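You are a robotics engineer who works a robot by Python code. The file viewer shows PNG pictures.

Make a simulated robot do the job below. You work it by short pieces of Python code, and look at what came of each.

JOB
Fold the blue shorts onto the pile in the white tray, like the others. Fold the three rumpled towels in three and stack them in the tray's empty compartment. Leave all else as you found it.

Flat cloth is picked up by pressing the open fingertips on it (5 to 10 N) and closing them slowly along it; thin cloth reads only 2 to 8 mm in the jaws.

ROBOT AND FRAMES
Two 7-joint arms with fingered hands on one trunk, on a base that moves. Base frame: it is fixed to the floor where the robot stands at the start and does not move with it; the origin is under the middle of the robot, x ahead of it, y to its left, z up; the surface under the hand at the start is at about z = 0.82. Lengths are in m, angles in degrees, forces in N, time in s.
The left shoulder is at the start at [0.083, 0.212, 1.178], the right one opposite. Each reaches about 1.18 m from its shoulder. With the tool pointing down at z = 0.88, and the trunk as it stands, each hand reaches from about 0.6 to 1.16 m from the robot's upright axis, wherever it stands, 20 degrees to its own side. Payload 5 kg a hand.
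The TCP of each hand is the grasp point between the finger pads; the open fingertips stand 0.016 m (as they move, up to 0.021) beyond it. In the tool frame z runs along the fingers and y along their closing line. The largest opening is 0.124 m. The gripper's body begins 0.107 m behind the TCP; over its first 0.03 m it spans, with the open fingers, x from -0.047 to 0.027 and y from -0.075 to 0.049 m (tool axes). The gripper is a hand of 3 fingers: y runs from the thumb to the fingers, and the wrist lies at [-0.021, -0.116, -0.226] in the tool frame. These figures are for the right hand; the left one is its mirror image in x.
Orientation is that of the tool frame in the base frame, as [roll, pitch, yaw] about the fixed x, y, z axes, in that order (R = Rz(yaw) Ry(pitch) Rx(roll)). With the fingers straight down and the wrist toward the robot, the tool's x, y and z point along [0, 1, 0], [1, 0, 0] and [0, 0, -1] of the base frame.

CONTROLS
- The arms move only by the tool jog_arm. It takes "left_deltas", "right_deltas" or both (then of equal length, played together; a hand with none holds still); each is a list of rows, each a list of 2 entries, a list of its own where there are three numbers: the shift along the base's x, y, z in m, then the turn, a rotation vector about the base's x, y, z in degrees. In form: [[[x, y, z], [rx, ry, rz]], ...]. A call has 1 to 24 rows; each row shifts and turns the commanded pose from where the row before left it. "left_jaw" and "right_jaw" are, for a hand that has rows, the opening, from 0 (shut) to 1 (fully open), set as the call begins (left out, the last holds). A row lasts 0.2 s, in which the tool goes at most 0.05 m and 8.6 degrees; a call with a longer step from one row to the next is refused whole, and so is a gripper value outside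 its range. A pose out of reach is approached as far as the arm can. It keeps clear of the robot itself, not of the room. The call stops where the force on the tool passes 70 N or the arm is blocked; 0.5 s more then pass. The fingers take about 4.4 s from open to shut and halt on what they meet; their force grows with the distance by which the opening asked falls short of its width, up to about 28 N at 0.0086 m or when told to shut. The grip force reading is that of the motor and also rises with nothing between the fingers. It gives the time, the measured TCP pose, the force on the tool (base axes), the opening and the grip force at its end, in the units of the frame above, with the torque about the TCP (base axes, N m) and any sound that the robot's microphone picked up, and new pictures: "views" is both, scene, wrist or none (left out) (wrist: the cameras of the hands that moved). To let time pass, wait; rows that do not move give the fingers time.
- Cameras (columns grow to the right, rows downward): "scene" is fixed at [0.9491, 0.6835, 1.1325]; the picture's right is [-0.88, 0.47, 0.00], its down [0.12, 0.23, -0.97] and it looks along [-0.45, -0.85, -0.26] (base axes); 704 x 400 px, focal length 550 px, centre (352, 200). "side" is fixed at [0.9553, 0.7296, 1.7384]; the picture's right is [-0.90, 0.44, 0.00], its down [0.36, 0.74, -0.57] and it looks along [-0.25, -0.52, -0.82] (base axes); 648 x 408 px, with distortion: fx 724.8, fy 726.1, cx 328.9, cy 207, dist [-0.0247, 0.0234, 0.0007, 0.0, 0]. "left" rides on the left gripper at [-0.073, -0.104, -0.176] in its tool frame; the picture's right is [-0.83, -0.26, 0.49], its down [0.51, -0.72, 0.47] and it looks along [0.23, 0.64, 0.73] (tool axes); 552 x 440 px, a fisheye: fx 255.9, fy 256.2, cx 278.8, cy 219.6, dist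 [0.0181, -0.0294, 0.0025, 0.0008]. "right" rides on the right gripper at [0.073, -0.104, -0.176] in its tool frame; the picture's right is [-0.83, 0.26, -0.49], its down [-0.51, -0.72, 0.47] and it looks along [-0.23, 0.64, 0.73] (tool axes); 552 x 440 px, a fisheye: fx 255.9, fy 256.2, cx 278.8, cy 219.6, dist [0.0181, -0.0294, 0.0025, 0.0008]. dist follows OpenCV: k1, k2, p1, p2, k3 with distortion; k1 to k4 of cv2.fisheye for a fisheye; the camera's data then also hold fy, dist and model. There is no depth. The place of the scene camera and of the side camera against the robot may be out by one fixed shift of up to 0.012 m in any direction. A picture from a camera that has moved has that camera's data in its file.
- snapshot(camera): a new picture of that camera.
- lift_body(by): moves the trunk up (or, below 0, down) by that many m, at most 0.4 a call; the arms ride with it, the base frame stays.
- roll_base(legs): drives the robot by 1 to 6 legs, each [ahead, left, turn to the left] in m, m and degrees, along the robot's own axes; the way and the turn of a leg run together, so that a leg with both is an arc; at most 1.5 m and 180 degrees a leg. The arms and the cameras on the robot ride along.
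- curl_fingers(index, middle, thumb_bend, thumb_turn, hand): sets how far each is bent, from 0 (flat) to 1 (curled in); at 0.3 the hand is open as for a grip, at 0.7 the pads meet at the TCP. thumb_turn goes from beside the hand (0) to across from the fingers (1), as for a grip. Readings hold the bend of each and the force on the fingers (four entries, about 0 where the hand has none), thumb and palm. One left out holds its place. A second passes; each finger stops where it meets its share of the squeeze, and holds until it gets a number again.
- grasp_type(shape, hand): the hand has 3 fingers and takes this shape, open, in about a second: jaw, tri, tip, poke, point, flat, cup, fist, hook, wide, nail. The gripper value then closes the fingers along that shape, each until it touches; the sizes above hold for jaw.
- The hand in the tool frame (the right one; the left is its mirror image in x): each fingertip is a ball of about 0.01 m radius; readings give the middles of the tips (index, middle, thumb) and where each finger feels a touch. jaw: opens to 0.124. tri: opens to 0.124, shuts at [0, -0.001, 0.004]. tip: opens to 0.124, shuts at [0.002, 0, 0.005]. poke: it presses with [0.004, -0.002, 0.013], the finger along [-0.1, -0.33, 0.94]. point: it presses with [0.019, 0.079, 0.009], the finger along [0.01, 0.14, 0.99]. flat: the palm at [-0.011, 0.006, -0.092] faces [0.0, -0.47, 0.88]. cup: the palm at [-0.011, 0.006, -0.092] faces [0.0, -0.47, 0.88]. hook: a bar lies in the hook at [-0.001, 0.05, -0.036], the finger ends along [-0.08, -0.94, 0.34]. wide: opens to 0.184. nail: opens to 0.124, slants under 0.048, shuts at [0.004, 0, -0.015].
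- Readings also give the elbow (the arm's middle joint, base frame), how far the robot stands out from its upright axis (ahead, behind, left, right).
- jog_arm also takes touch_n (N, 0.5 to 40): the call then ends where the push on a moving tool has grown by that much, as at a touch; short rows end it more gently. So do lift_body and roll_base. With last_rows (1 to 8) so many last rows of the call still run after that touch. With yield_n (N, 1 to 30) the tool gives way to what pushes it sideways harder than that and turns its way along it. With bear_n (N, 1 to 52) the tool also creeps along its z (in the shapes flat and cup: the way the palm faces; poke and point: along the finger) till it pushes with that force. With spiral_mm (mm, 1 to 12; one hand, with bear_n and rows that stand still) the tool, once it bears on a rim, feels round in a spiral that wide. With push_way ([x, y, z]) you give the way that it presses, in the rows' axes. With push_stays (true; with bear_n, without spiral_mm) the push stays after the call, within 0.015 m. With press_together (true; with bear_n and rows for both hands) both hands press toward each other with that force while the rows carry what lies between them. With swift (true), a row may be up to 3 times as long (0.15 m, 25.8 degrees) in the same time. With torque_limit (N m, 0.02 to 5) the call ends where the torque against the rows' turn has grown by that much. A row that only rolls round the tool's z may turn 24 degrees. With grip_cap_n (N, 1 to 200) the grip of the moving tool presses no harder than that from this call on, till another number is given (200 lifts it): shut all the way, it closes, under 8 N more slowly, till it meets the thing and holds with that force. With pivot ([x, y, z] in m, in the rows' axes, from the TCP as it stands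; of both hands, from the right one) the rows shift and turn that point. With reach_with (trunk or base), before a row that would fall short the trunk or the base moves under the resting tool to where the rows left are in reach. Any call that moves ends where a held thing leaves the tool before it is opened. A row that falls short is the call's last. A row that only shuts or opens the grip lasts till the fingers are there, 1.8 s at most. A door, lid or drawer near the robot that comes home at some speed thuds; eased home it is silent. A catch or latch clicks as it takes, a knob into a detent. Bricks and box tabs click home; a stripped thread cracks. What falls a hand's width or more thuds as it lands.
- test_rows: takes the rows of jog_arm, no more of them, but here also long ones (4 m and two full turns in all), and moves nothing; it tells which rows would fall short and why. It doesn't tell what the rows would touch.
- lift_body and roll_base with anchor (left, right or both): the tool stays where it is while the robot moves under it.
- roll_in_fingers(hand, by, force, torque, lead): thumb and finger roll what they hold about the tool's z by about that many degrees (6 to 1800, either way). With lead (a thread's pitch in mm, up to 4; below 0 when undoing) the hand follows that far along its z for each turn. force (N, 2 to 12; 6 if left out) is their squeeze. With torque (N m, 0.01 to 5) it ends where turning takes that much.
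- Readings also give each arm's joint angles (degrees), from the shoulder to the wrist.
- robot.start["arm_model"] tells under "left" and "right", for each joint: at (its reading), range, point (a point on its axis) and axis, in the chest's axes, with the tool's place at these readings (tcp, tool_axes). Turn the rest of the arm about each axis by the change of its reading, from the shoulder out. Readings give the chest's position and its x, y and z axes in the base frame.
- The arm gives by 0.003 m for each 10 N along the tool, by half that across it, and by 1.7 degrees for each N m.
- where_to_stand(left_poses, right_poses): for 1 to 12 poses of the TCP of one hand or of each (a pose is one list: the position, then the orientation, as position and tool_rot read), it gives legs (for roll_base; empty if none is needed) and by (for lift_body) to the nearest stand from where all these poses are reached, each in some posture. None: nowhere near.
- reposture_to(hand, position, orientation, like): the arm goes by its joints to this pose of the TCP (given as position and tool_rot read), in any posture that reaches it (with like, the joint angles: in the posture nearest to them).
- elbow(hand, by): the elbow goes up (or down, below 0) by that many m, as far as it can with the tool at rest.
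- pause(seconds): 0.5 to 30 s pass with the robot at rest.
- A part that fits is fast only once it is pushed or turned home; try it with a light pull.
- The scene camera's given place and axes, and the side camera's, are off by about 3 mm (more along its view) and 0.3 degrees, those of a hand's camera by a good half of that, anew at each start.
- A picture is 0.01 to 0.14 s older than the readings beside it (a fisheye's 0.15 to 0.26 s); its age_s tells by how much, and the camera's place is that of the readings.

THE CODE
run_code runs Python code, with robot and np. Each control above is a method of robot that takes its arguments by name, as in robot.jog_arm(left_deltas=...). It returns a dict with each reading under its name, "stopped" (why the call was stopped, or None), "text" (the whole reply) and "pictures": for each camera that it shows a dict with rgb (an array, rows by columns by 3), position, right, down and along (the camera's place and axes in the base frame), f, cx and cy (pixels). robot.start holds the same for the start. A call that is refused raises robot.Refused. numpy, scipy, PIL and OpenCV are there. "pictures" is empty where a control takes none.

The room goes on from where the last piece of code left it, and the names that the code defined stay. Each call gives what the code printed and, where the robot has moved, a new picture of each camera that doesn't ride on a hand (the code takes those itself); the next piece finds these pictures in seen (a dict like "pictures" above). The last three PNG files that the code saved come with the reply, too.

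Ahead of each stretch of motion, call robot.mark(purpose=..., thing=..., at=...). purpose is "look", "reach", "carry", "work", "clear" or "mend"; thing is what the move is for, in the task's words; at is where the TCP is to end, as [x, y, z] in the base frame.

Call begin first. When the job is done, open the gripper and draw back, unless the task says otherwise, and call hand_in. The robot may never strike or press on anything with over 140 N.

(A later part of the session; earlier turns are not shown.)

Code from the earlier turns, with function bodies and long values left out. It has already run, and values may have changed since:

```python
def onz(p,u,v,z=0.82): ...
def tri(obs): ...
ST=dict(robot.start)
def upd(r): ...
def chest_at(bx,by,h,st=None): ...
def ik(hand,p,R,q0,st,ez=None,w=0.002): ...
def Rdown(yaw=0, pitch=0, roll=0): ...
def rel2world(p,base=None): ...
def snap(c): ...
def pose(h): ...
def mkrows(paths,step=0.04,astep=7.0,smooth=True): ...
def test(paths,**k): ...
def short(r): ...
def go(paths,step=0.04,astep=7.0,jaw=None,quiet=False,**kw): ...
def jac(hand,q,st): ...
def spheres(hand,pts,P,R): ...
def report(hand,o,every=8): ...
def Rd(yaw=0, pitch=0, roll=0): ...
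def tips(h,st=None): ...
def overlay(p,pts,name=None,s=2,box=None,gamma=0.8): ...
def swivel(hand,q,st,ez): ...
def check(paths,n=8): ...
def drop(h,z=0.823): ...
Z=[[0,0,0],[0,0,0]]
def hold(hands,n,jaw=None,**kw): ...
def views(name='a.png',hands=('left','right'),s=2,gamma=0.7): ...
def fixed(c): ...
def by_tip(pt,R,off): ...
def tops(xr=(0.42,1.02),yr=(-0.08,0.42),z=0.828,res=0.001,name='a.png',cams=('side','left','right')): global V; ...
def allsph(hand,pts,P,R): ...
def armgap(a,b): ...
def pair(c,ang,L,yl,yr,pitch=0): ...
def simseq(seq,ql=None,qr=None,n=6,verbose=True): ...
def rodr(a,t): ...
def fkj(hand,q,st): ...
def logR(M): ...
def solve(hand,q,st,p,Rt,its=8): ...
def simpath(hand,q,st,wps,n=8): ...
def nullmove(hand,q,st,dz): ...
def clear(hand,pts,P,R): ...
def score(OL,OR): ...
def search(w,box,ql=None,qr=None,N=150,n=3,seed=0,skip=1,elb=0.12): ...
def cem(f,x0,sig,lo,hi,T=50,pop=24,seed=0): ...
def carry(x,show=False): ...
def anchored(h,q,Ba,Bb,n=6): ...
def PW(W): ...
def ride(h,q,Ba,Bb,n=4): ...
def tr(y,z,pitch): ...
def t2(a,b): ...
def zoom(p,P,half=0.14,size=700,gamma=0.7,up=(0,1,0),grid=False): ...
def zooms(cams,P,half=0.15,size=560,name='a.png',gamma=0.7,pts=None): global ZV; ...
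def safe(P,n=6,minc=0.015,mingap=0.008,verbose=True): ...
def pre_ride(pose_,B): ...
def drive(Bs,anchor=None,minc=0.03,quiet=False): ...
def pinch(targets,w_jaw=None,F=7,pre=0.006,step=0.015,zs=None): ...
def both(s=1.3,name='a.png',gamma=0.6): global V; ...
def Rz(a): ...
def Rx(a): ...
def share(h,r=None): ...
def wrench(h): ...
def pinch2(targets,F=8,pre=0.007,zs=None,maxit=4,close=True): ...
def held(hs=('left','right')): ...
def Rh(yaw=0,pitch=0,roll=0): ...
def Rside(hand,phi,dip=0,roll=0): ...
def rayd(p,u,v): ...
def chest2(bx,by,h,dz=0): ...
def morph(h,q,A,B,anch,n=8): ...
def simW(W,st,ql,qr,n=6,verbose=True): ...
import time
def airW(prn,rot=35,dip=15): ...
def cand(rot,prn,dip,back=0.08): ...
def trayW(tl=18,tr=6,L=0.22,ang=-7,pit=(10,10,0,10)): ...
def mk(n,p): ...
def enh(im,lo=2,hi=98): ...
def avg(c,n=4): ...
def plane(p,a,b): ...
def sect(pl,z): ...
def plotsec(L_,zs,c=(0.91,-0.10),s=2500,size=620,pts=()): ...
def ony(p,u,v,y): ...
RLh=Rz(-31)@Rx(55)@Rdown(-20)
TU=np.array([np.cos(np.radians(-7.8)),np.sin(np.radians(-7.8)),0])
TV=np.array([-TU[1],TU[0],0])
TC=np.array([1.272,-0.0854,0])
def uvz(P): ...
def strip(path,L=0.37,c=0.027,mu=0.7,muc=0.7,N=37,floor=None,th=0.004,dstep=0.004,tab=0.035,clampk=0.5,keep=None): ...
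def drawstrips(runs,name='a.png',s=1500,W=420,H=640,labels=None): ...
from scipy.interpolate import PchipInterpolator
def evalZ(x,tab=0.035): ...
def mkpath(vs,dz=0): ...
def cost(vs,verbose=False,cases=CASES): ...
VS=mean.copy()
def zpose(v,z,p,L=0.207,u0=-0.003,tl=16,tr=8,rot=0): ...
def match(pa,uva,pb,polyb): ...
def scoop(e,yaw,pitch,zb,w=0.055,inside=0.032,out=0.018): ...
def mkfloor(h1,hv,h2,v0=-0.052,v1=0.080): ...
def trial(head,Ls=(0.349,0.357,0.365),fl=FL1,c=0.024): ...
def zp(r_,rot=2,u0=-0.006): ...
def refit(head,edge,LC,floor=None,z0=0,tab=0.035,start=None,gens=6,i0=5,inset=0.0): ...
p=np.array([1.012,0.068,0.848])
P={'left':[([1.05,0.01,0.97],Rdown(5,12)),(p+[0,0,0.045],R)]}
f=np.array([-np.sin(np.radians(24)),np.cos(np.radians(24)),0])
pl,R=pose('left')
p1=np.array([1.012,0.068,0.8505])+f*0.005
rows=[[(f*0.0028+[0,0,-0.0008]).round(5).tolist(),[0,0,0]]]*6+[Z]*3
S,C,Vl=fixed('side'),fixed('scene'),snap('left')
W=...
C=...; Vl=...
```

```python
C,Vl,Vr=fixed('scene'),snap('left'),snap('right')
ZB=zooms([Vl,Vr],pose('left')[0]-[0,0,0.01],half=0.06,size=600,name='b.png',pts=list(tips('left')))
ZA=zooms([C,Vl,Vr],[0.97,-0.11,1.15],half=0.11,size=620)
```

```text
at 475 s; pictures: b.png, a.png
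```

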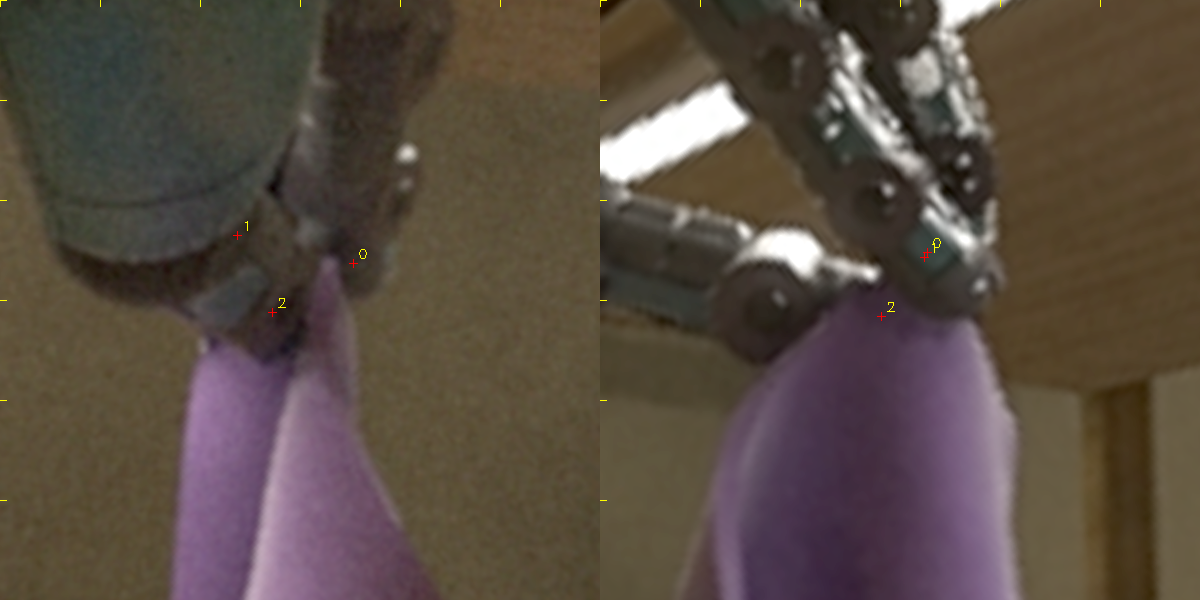

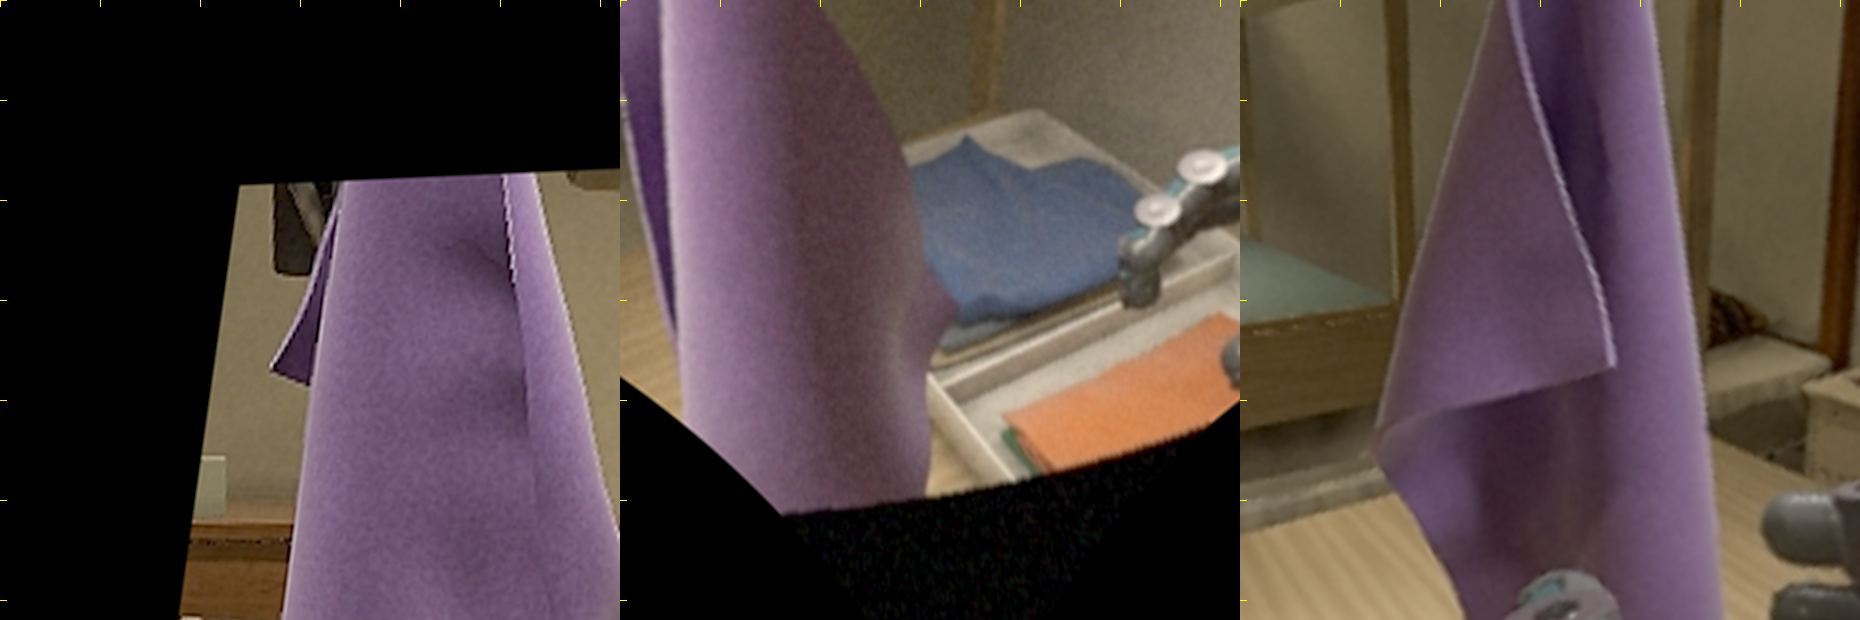

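```python
G=tri([(ZA[1],962-620,308),(ZA[2],1614-1240,367)]); print(G,tri([(ZA[0],270,370),(ZA[1],962-620,308),(ZA[2],1614-1240,367)]),tri([(ZA[0],270,370),(ZA[2],1614-1240,367)]),np.linalg.norm(G[0]-pose('left')[0]))
er=[(374,367),(366,315),(345,250),(320,180),(295,105),(272,20)]
for uv in [(290,335),(310,290),(325,240)]: print('sc',match(ZA[0],uv,ZA[2],er))
for uv in [(320,280),(303,245),(290,175),(260,95),(225,30)]: print('l',match(ZA[1],uv,ZA[2],er))
br=[(374,367),(300,385),(230,402),(180,415),(140,440)]
for uv in [(290,378),(308,386)]: print('sc b',match(ZA[0],uv,ZA[2],br))
for uv in [(325,333),(310,360),(304,390),(310,440)]: print('l b',match(ZA[1],uv,ZA[2],br))
```

```text
(array([ 0.9936, -0.1005,  1.1324]), array([0.001, 0.001])) (array([ 0.9891, -0.0995,  1.1309]), array([0.0058, 0.0045, 0.0029])) (array([ 0.9834, -0.0912,  1.1288]), array([0., 0.])) 0.2059842226967881
sc (array([ 0.9764, -0.0885,  1.1409]), array([0., 0.]), array([368., 329.]))
sc (array([ 0.9695, -0.0888,  1.1563]), array([0.0002, 0.0002]), array([357., 286.]))
sc (array([ 0.9644, -0.0923,  1.1737]), array([0.0002, 0.0002]), array([341., 238.]))
l (array([ 0.9857, -0.0966,  1.1469]), array([0., 0.]), array([367., 322.]))
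l (array([ 0.9763, -0.0984,  1.1689]), array([0.0001, 0.0001]), array([347., 257.]))
l (array([ 0.9649, -0.1066,  1.2059]), array([0.0001, 0.0001]), array([310., 149.]))
l (array([ 0.9531, -0.1098,  1.2365]), array([0., 0.]), array([282.,  58.]))
l (array([ 0.9449, -0.1075,  1.2523]), array([0.0027, 0.0027]), array([272.,  20.]))
sc b (array([ 0.9763, -0.0854,  1.126 ]), array([0., 0.]), array([374., 367.]))
sc b (array([ 0.9699, -0.0801,  1.1234]), array([0., 0.]), array([374., 367.]))
l b (array([ 0.9816, -0.1049,  1.1279]), array([0., 0.]), array([341., 375.]))
l b (array([ 0.9707, -0.1092,  1.1233]), array([0.0001, 0.0001]), array([313., 382.]))
l b (array([ 0.9618, -0.1165,  1.1193]), array([0.0002, 0.0002]), array([283., 389.]))
l b (array([ 0.9511, -0.1334,  1.1146]), array([0., 0.]), array([228., 402.]))
at 475 s; pictures: none, as the robot has not moved
```

```python
Rg=Rside('right',186,22); g=np.array([0.968,-0.108,1.148]); pre=g-Rg[:,2]*0.06
P={'right':[(pre,Rg),(g,Rg)]}
if safe(P):
    robot.mark(purpose='reach',thing='purple towel',at=g.tolist())
    r=go(P,step=[0.035,0.022],quiet=True); time.sleep(0.3)
    Vl,Vr=snap('left'),snap('right'); T=tips('right')
    ZA=zooms([Vl,Vr],g,half=0.07,size=620,pts=list(T)+[pose('right')[0]])
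```

```text
OK  gap 0.126 | right clr [0.165 0.183 0.144] err 0.000 elbz 1.02
at 483 s; pictures: scene, side, a.png
```

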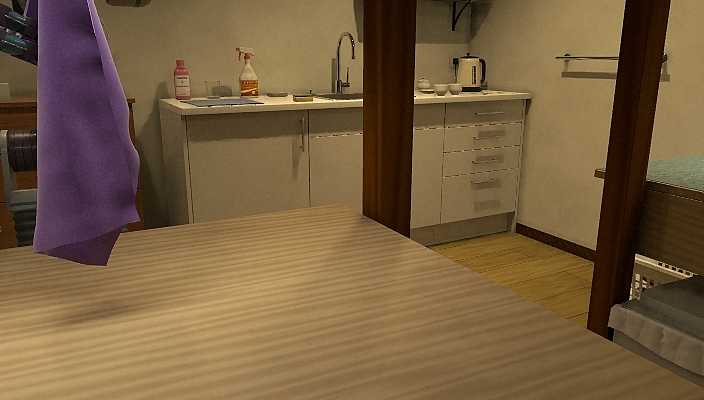

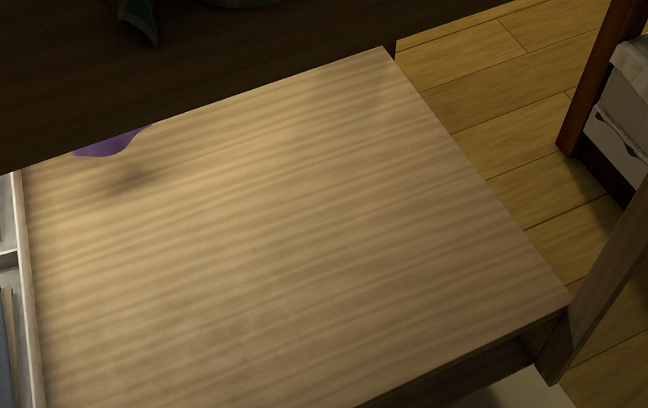

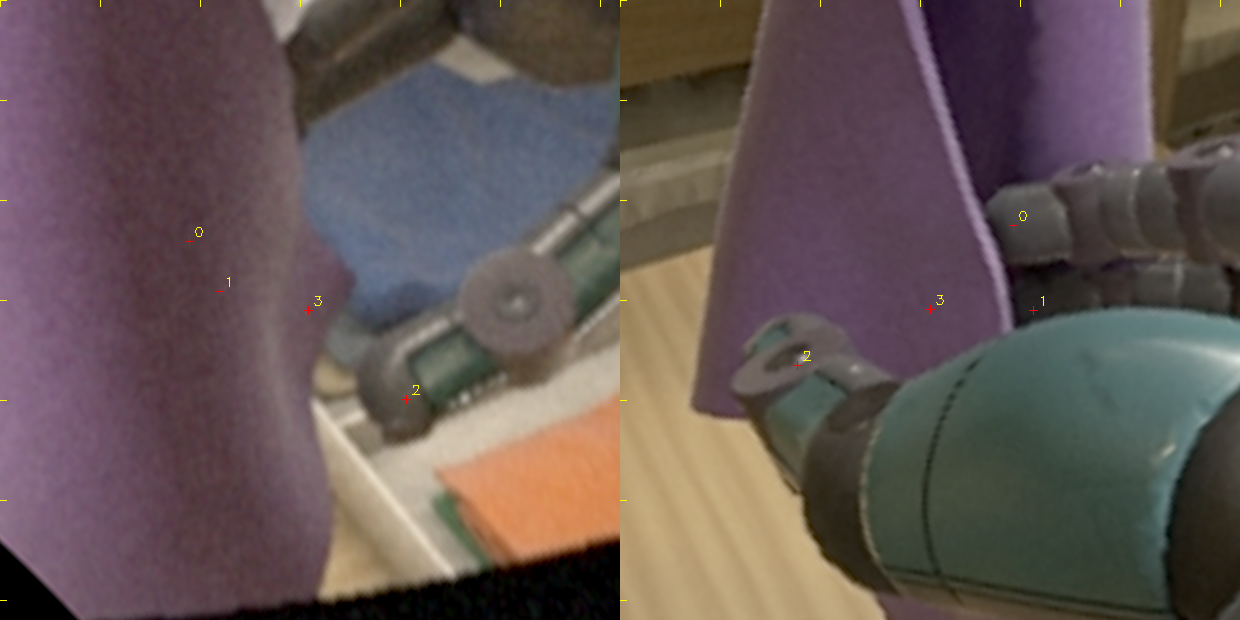

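```python
pr_,Rr_=pose('right')
er=[(400,400),(392,330),(380,275),(355,200),(325,110),(290,0)]
for uv in [(355,280),(330,245),(305,205),(297,130)]:
    m=match(ZA[0],uv,ZA[1],er); print(m,(Rr_.T@(m[0]-pr_)).round(3))
print(ST['right_fingertips'])
```

```text
(array([ 0.9896, -0.0984,  1.1388]), array([0.0001, 0.0001]), array([398., 381.])) [-0.017  0.007 -0.018]
(array([ 0.9826, -0.097 ,  1.1524]), array([0., 0.]), array([388., 313.])) [-0.002  0.009 -0.017]
(array([ 0.9744, -0.098 ,  1.1687]), array([0., 0.]), array([366., 234.])) [ 0.016  0.009 -0.015]
(array([ 0.968 , -0.1038,  1.1941]), array([0., 0.]), array([328., 119.])) [ 0.043  0.004 -0.018]
[[0.0087, 0.0316, 0.0052], [-0.0143, 0.0323, 0.0052], [-0.0001, -0.033, 0.0037]]
at 483 s; pictures: none, as the robot has not moved
```

```python
r=hold(['right'],2,jaw=0); ok=held(); print(np.linalg.norm(pose('left')[0]-pose('right')[0]))
LL=0.188
Wsp=[((np.array([0.935,-0.08,1.32]),Rx(35)@Rdown(-27)),(np.array([1.05,-0.125,1.20]),Rside('right',182,48))),pair([1.03,-0.105,1.31],-4,LL,-20,10,14)]
HEAP=(0.96,1.5,-0.18,0.4,0,0.825)
Wt=[zpose(r_[0]+0.012,r_[1]+0.05,r_[2],L=LL,u0=-0.012,tl=20,tr=9,rot=1) for r_ in mkpath(VS)[::4]]
simW(Wsp+Wt,ST,ST['left_joint angles'],ST['right_joint angles'],n=3)
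if ok and safe(PW(Wsp)):
    robot.mark(purpose='carry',thing='purple towel',at=Wt[0][1][0].round(3).tolist())
    r=go(PW(Wsp),step=0.03); held(); time.sleep(2.5)
    C,Vl,Vr=fixed('scene'),snap('left'),snap('right')
    ZA=zooms([C,Vl,Vr],[1.02,-0.10,0.95],half=0.2,size=620)
    ZB=zooms([Vl,Vr],[1.03,-0.10,1.29],half=0.17,size=800,name='b.png')
```

```text
grip {'left': (27.8, [0.0036, 0.0011, -0.0129]), 'right': (27.9, [0.0075, 0.0015, -0.0129])}
0.1865961950308742
left maxerr 0.000 min clear post/table/shelf [0.103 0.196 0.038]
    [ 0.94 -0.08  1.32] [109.  40. -91. 111.  34. -57.  58.] elb [ 0.46 -0.46  1.43] [0.1  0.48 0.08]
    [ 0.94 -0.1   1.31] [113.  37. -91. 103.  62. -61.  49.] elb [ 0.48 -0.46  1.46] [0.12 0.55 0.06]
    [ 1.16 -0.14  1.26] [110.  14. -92.  94.  60. -66.  60.] elb [ 0.66 -0.39  1.46] [0.11 0.53 0.07]
    [ 1.17 -0.07  1.22] [107.  11. -94.  82.  59. -60.  54.] elb [ 0.69 -0.38  1.43] [0.19 0.49 0.04]
    [ 1.18 -0.01  1.13] [100.   6. -96.  68.  60. -53.  47.] elb [ 0.73 -0.37  1.38] [0.21 0.4  0.04]
    [ 1.16 -0.09  1.05] [ 96.  10. -99.  81.  53. -55.  58.] elb [ 0.69 -0.37  1.34] [0.2  0.32 0.07]
    [ 1.16 -0.12  0.97] [  92.    9. -100.   77.   61.  -54.   54.] elb [ 0.7  -0.38  1.3 ] [0.21 0.25 0.15]
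    [ 1.17 -0.04  0.92] [ 86.  -5. -96.  42.  80. -54.  25.] elb [ 0.81 -0.39  1.26] [0.24 0.2  0.16]
right maxerr 0.000 min clear post/table/shelf [0.026 0.192 0.073]
    [ 1.05 -0.13  1.2 ] [ 54.  35. -26. 105.  61. -73.  51.] elb [ 1.42 -0.54  1.11] [0.16 0.22 0.11]
    [ 1.12 -0.11  1.31] [ 76.  39. -42. 110.  42. -92.  39.] elb [ 1.45 -0.48  1.24] [0.15 0.29 0.08]
    [ 1.34 -0.16  1.26] [ 62.  62. -30. 111.  55. -80.  30.] elb [ 1.57 -0.64  1.25] [0.06 0.37 0.1 ]
    [ 1.35 -0.09  1.22] [ 63.  56. -33. 100.  51. -76.  25.] elb [ 1.55 -0.6   1.23] [0.04 0.39 0.07]
    [ 1.36 -0.03  1.13] [ 62.  50. -37.  88.  48. -68.  20.] elb [ 1.51 -0.57  1.2 ] [0.03 0.35 0.07]
    [ 1.35 -0.11  1.04] [ 50.  56. -36.  99.  48. -66.  27.] elb [ 1.55 -0.64  1.18] [0.03 0.32 0.11]
    [ 1.35 -0.14  0.97] [ 48.  55. -39.  95.  51. -68.  26.] elb [ 1.54 -0.64  1.16] [0.05 0.25 0.19]
    [ 1.36 -0.06  0.91] [ 58.  42. -43.  69.  55. -72.  12.] elb [ 1.47 -0.55  1.15] [0.03 0.19 0.2 ]
armgap [0.104 0.031 0.03  0.03  0.03  0.03  0.03  0.03 ]
OK  gap 0.031 | left clr [0.1   0.466 0.065] err 0.000 elbz 1.46 | right clr [0.154 0.209 0.078] err 0.000 elbz 1.24 
t=492.4 stop=None
 L p[0.9364, -0.0984, 1.311] rot[166.9, -4.9, 156.4] F[0.6, 1.2, 0.5] w0.0000 g28.0 ff[0.0, 0.0, 0.0, 0.0, 0.0, 0.1] elb[0.48, -0.46, 1.47] q[113, 37, -92, 103, 63, -61, 49]
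 R p[1.1244, -0.1118, 1.3095] rot[166.2, 2.4, -174.2] F[-0.1, 0.2, 0.3] w0.0000 g28.2 ff[0.1, 0.1, 0.0, 0.1, 0.1, 0.1] elb[1.44, -0.48, 1.24] q[76, 39, -41, 110, 41, -92, 38]
 base [0.9473, -0.8667, 89.7] chest [0.9505, -0.8691, 1.3734]
  + left joints allow a turn about the tool's z of: [190.0, -140.0]
  + right joints allow a turn about the tool's z of: [130.0, -210.0]
grip {'left': (28.0, [0.0036, 0.0011, -0.0129]), 'right': (28.2, [0.0075, 0.0015, -0.0123])}
at 496 s; pictures: scene, side, a.png, b.png
```

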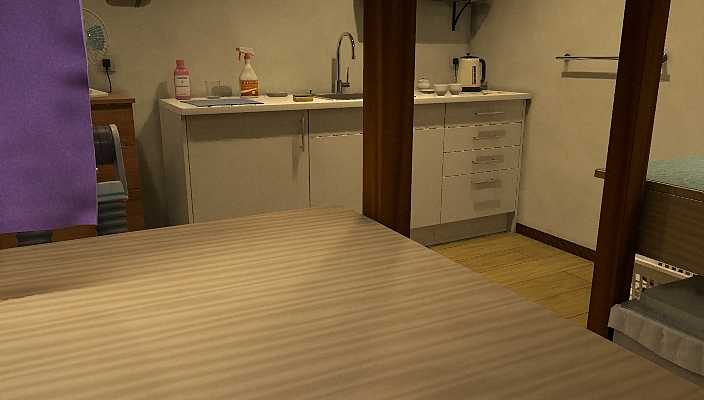

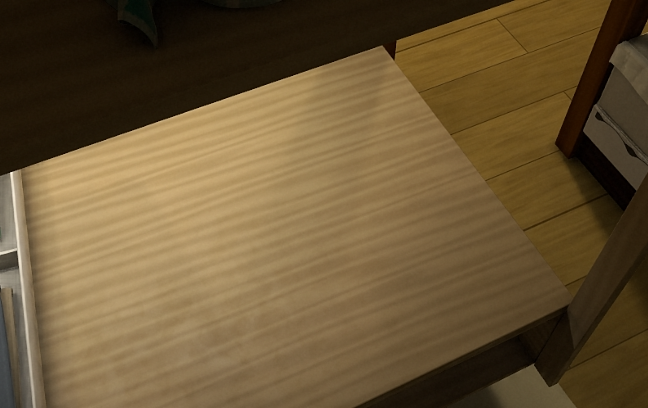

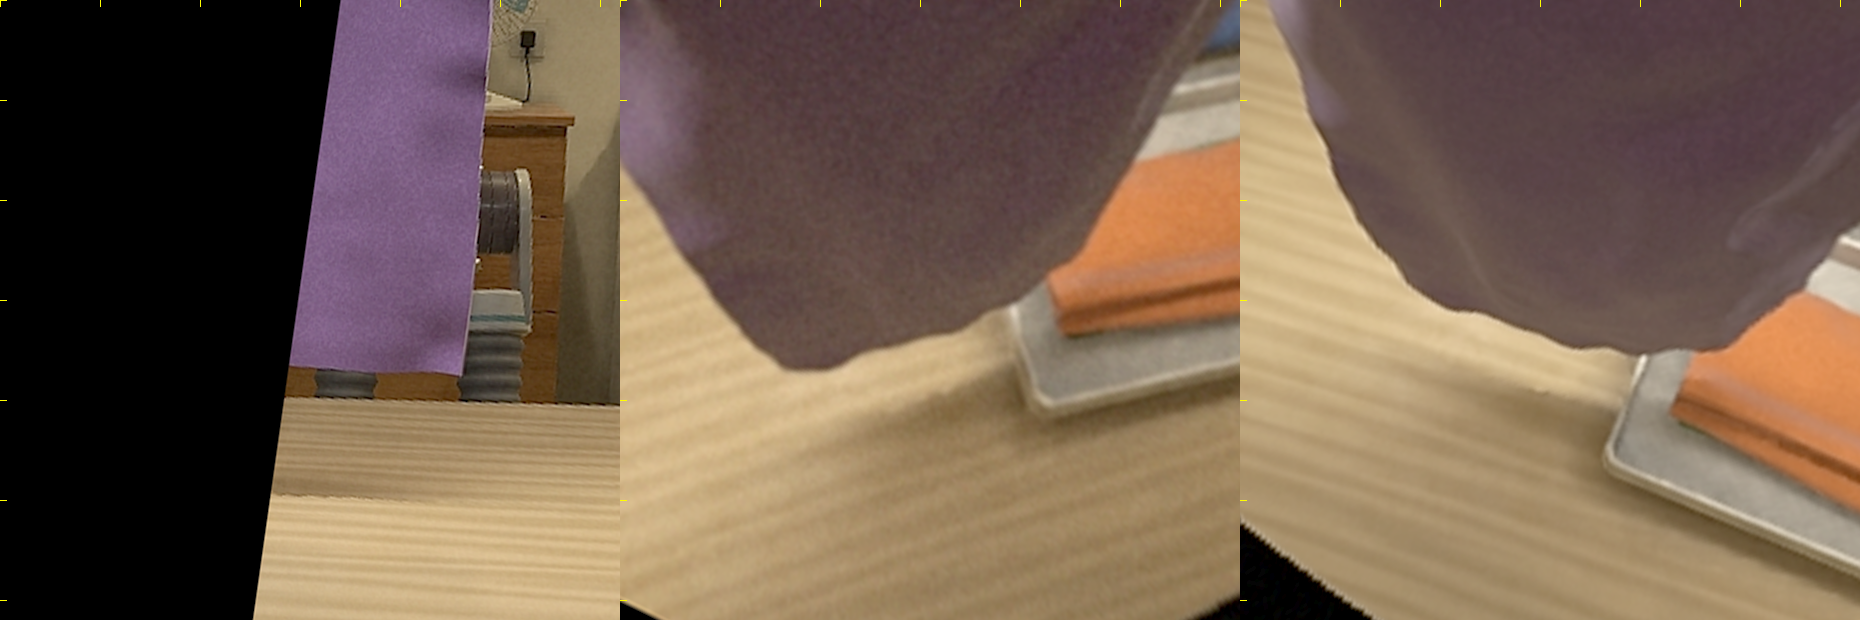

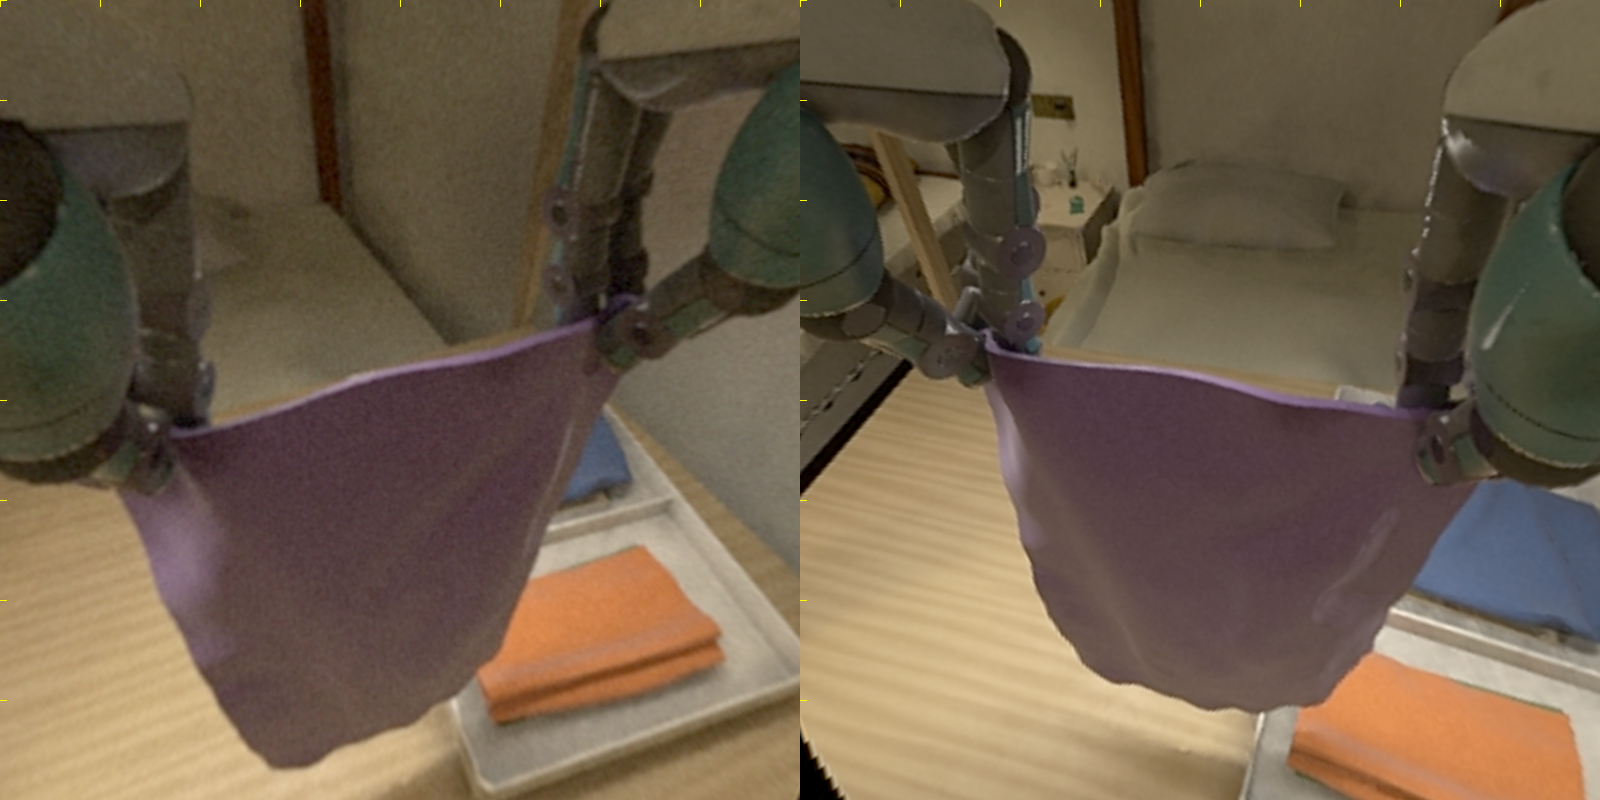

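```python
for k,uvs in [(1,[(110,330),(160,367),(205,370),(240,352),(340,330),(420,285),(460,255)]),(2,[(130,240),(170,290),(215,310),(340,349),(410,352),(490,346),(560,298)])]:
    print([onz(ZA[k],*uv,0.918)[:2].round(3).tolist() for uv in uvs])
for y in (-0.10,-0.07,-0.05): print(y,[ony(ZA[0],*uv,y).tolist() for uv in [(463,375),(400,371),(292,366),(489,10)]])
ZC_=zooms([avg('scene',2)],[0.94,-0.08,1.0],half=0.14,size=800,name='a.png')
both(name='b.png',s=1.6)
```

```text
[[0.892, -0.054], [0.916, -0.091], [0.943, -0.104], [0.969, -0.101], [1.038, -0.111], [1.102, -0.1], [1.137, -0.09]]
[[0.881, -0.071], [0.92, -0.1], [0.954, -0.106], [1.044, -0.112], [1.09, -0.102], [1.142, -0.084], [1.182, -0.038]]
-0.1 [[0.921, -0.1, 0.909], [0.961, -0.1, 0.911], [1.032, -0.1, 0.912], [0.911, -0.1, 1.138]]
-0.07 [[0.922, -0.07, 0.917], [0.961, -0.07, 0.919], [1.029, -0.07, 0.921], [0.913, -0.07, 1.138]]
-0.05 [[0.923, -0.05, 0.923], [0.961, -0.05, 0.925], [1.027, -0.05, 0.926], [0.914, -0.05, 1.138]]
at 496 s; pictures: a.png, b.png
```

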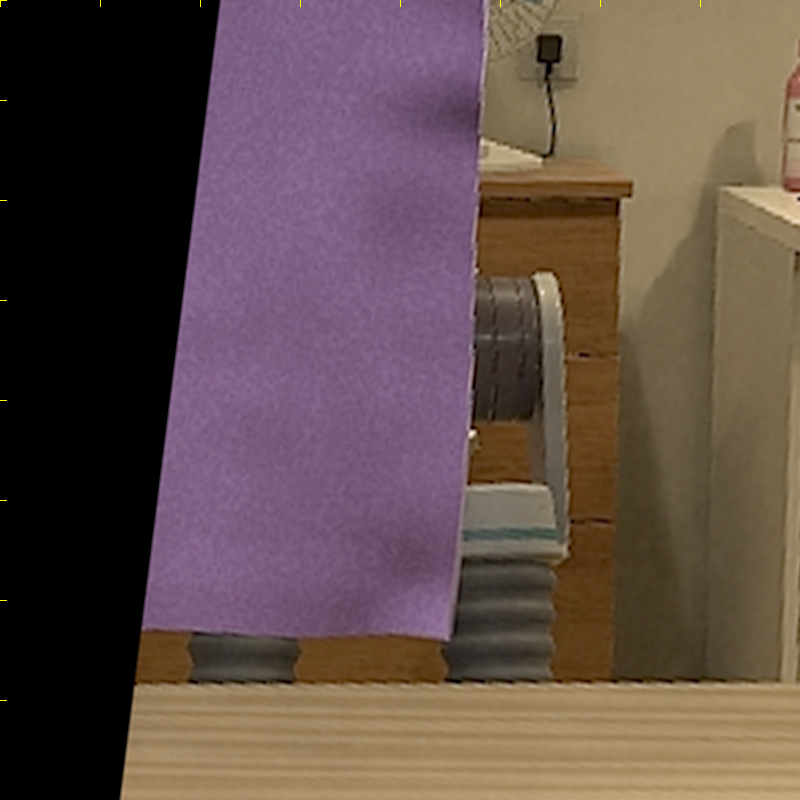

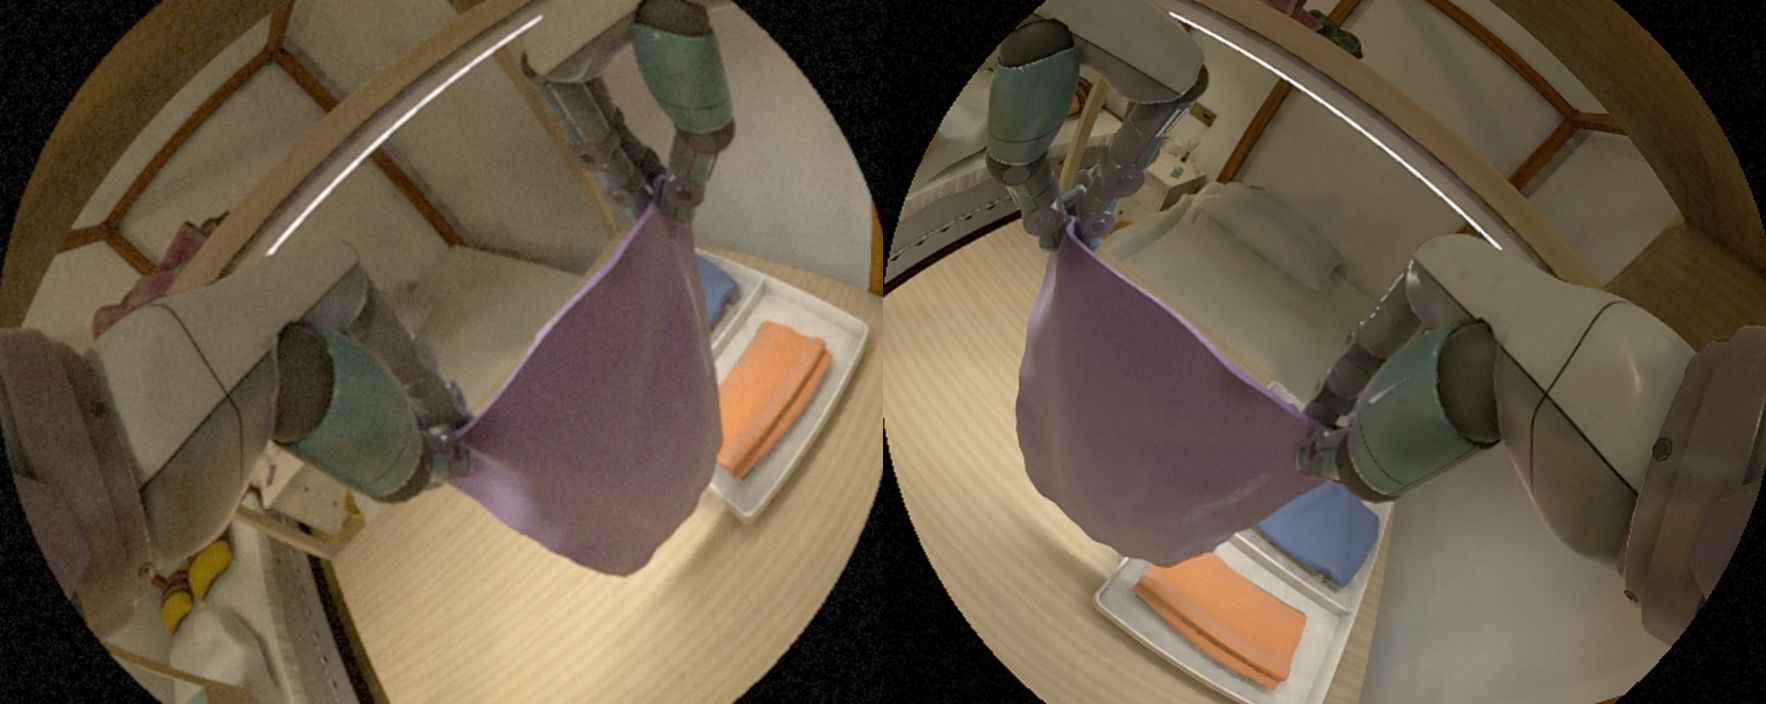

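```python
f2=PchipInterpolator([-0.3,-0.072,-0.064,-0.056,-0.05,-0.034,0.008,0.042,0.06,0.078,0.088,0.3],[0,0,0.024,0.028,0.045,0.055,0.041,0.049,0.043,0.028,0,0]); FL2=lambda v:f2(v)
R_=[]
for dz in (0,0.006):
    hd=np.array([(-0.10,0.462,12),(-0.085,0.446,12),(-0.045,0.441,12),(-0.018,0.437,12),(0.008,0.424,12),(0.031,0.402,12),(0.049,0.376,12),(0.062,0.35,11),(0.066,0.324,10)]); hd[1:6,1]+=dz*np.array([1,1,1,1,0.6])
    R_+=trial(hd,Ls=(0.39,0.397,0.404),fl=FL2,c=0.022)
drawstrips(R_,W=300,s=1200,H=600)
```

```text
[[-0.052, 0.056], [-0.061, 0.048], [-0.066, 0.034]]
[[-0.042, 0.059], [-0.055, 0.055], [-0.062, 0.046]]
at 496 s; pictures: a.png
```

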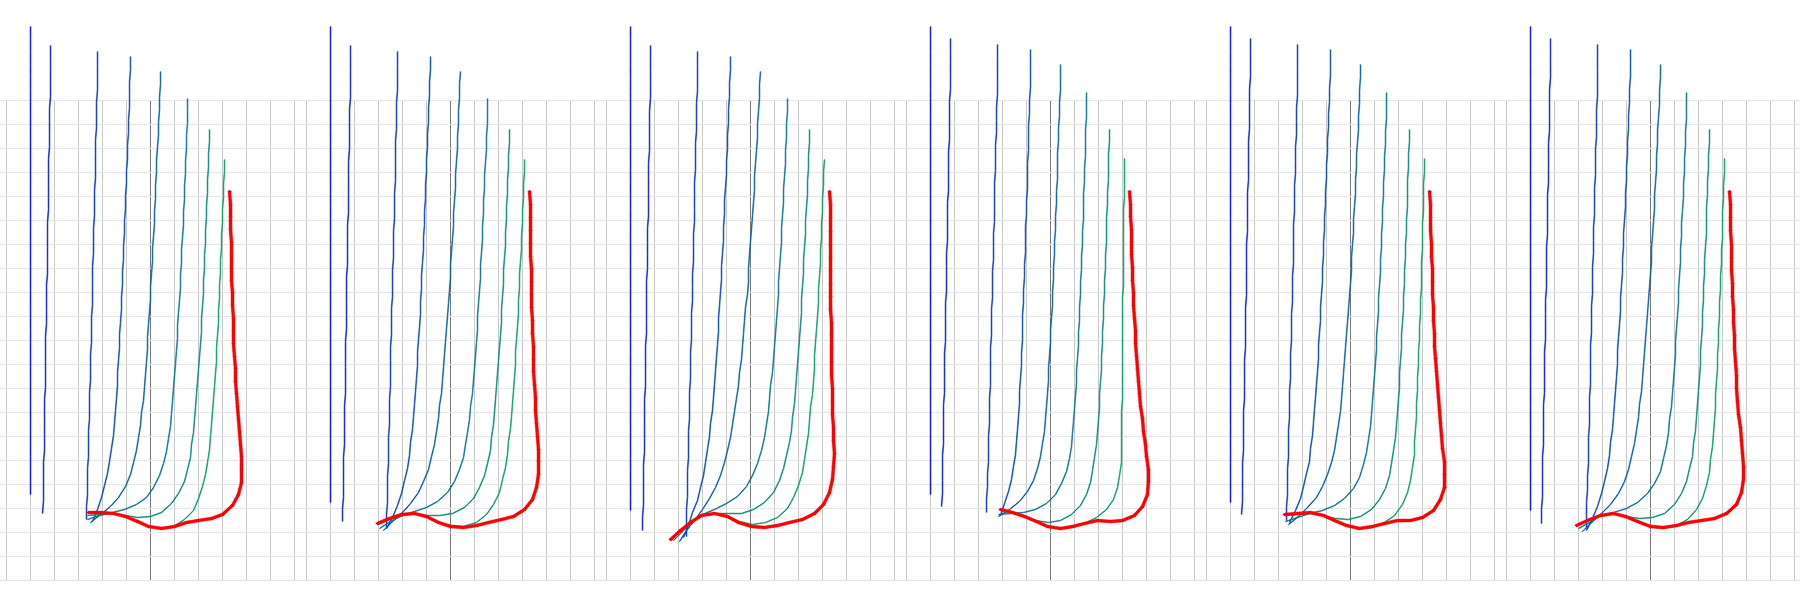

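```python
hd=np.array([(-0.10,0.47,12),(-0.088,0.451,12),(-0.045,0.446,12),(-0.018,0.442,12),(0.008,0.429,12),(0.031,0.405,12),(0.049,0.376,12),(0.062,0.35,11),(0.066,0.324,10)])
FZ={'left':0.828,'right':0.827}; LL=0.19
def zp(r_,rot=0,u0=-0.018): return zpose(*r_,L=LL,u0=u0,tl=17,tr=9,rot=rot)
W0=[zp((-0.10,0.485,13))]; W1=[zp(r_) for r_ in hd]
if safe(PW(W0+W1),n=2,minc=0.02):
    r=go(PW(W0),step=0.025,quiet=True); time.sleep(1.5); held()
    Vl,Vr=snap('left'),snap('right'); ZB=zooms([Vl,Vr],[1.25,-0.14,0.9],half=0.23,size=700,name='b.png')
    if held():
        robot.mark(purpose='work',thing='purple towel',at=W1[-1][1][0].round(3).tolist())
        r=go(PW(W1[:5]),step=0.012,quiet=True); held()
        time.sleep(0.5)
        Vl,Vr=snap('left'),snap('right')
        ZA=zooms([Vl,Vr],[1.26,-0.10,0.88],half=0.2,size=900)
```

```text
OK  gap 0.025 | left clr [0.119 0.417 0.024] err 0.000 elbz 1.39 | right clr [0.033 0.352 0.052] err 0.000 elbz 1.20 
grip {'left': (28.3, [0.0036, 0.0011, -0.0129]), 'right': (27.3, [0.0075, 0.0015, -0.0123])}
grip {'left': (28.3, [0.0036, 0.0011, -0.0129]), 'right': (27.3, [0.0075, 0.0015, -0.0123])}
grip {'left': (28.1, [0.0036, 0.0011, -0.0129]), 'right': (27.6, [0.0075, 0.0015, -0.0123])}
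at 505 s; pictures: scene, side, b.png, a.png
```

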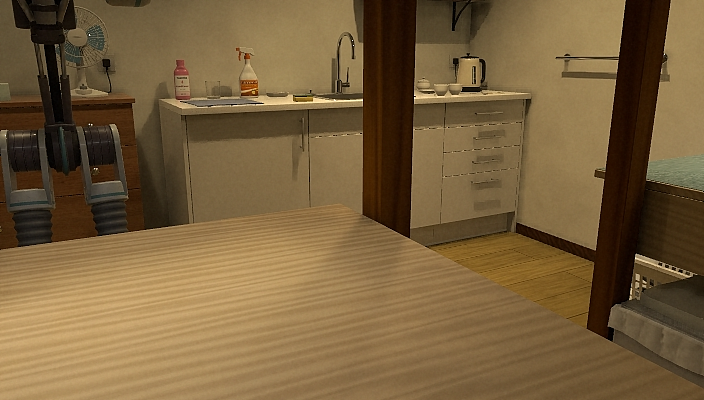

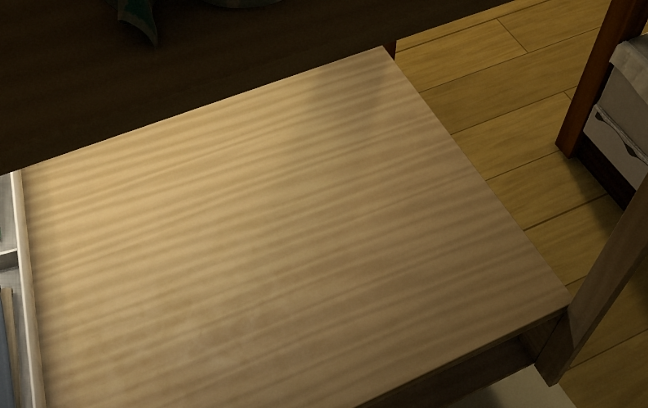

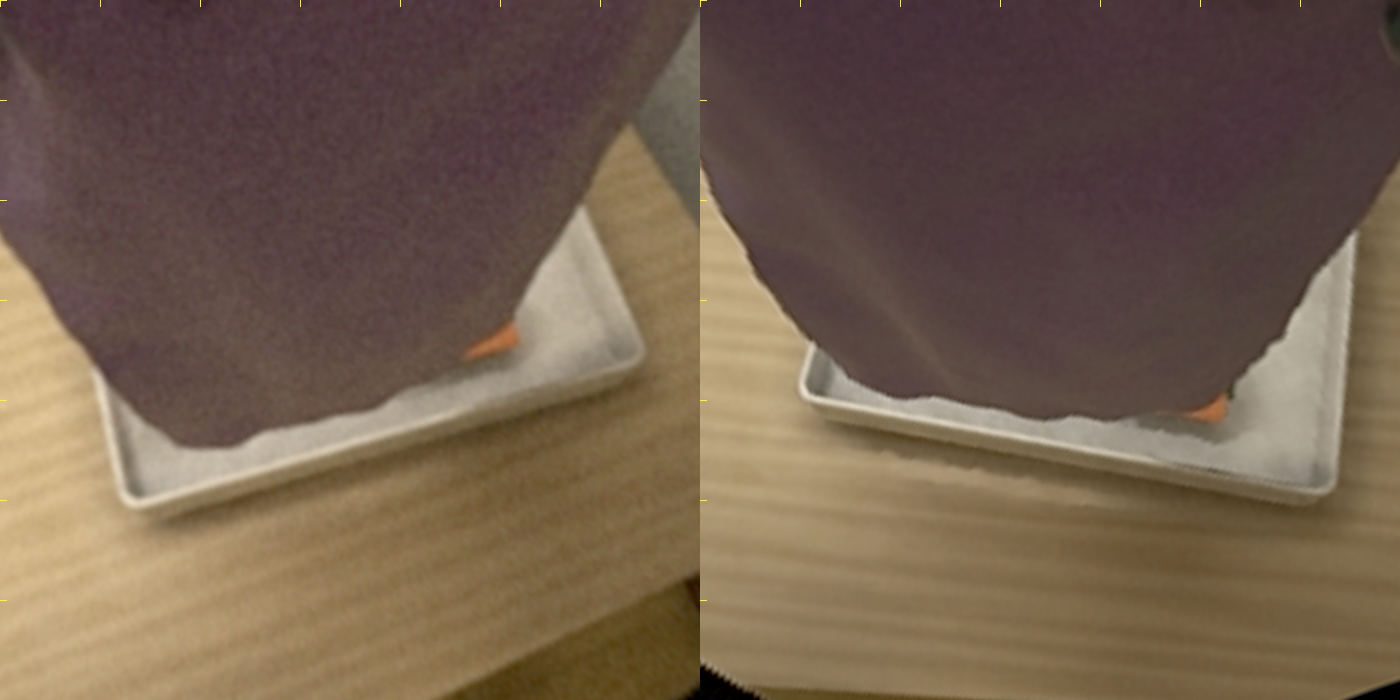

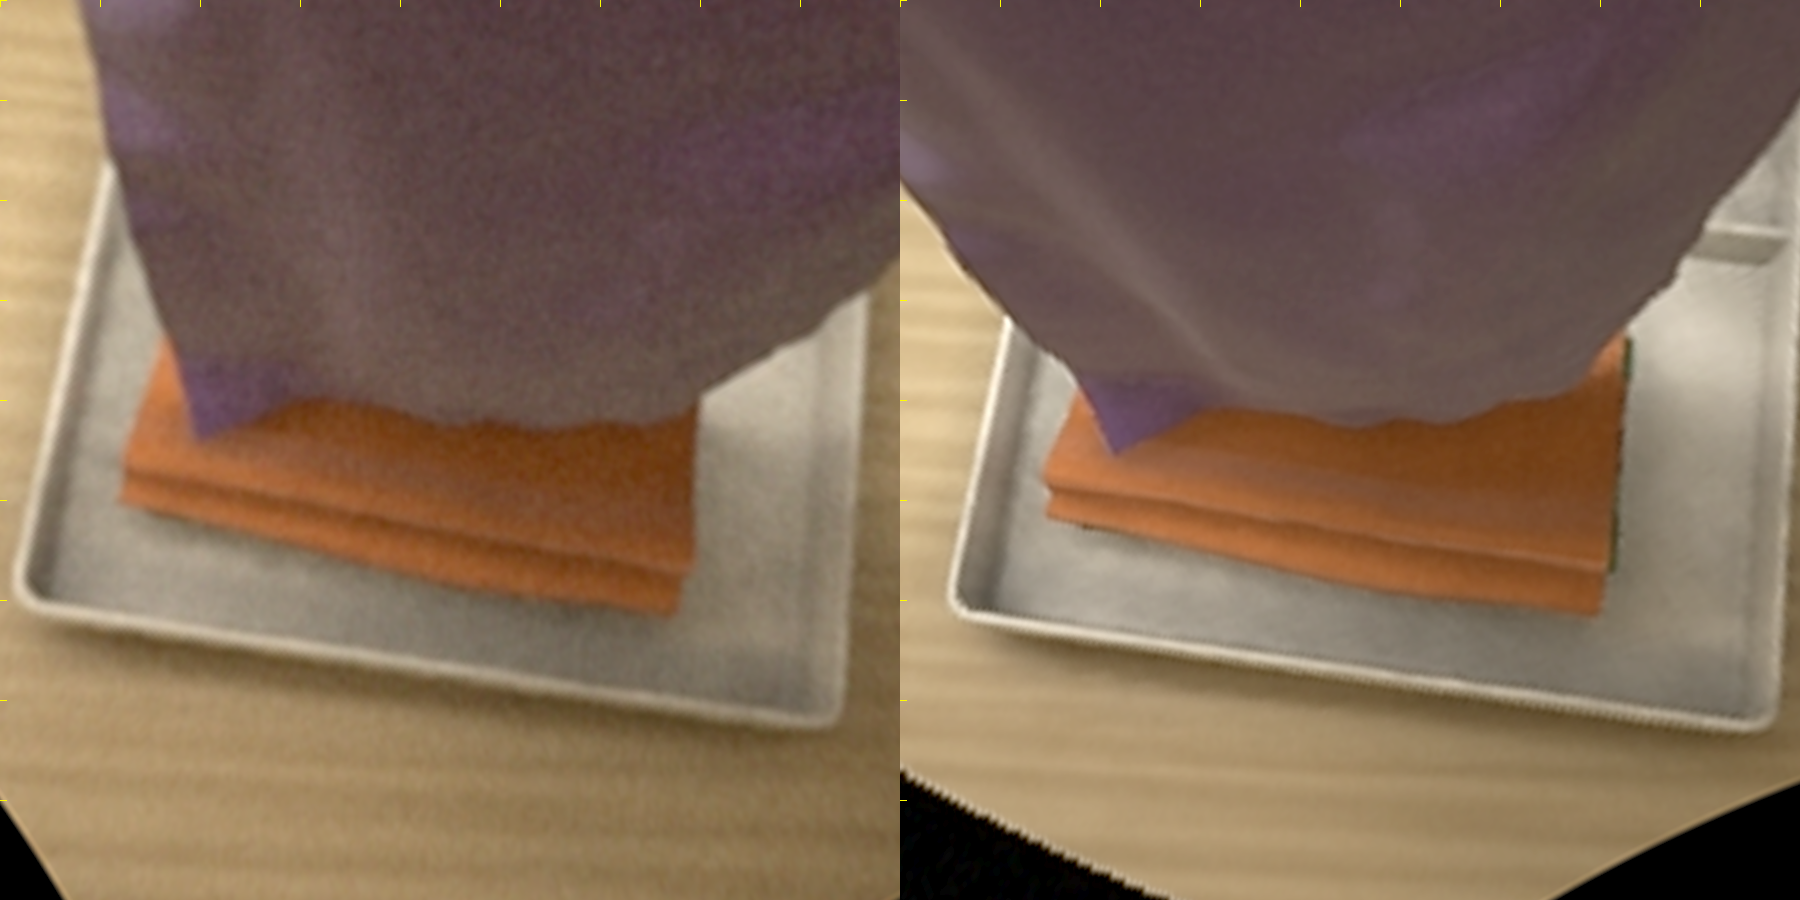

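```python
X=tri([(ZA[0],197,440),(ZA[1],215,457)]); print('BL',uvz(X[0]),X[1])
X=tri([(ZA[0],123,463),(ZA[1],146,478)]); print('orange foldL',uvz(X[0]),X[1])
X=tri([(ZA[0],693,568),(ZA[1],708,568)]); print('orange foldR',uvz(X[0]),X[1])
for k,uvs in [(0,[(197,440),(320,398),(450,426),(540,430),(640,422),(702,394),(815,335)]),(1,[(215,457),(320,408),(450,428),(545,423),(610,402),(680,385),(695,360),(775,285)])]:
    print([uvz(onz(ZA[k],*uv,0.872))[:2].tolist() for uv in uvs])
print(uvz(pose('left')[0]),uvz(pose('right')[0]))
Vl,Vr=avg('left',3),avg('right',3); ZB=zooms([Vl,Vr],TC+TU*0.11+TV*0.01+[0,0,0.9],half=0.1,size=700,name='b.png',gamma=0.6)
```

```text
BL [-0.122 -0.025  0.849] [0.0014 0.0014]
orange foldL [-0.152 -0.04   0.85 ] [0.0005 0.0005]
orange foldR [ 0.109 -0.051  0.874] [0.0014 0.0014]
[[-0.12, -0.029], [-0.07, -0.0], [-0.01, -0.003], [0.031, 0.002], [0.077, 0.014], [0.106, 0.033], [0.16, 0.073]]
[[-0.116, -0.031], [-0.072, -0.002], [-0.012, -0.004], [0.031, 0.004], [0.059, 0.017], [0.089, 0.029], [0.095, 0.042], [0.128, 0.083]]
[-0.113  0.007  1.258] [0.077 0.007 1.256]
at 507 s; pictures: b.png
```

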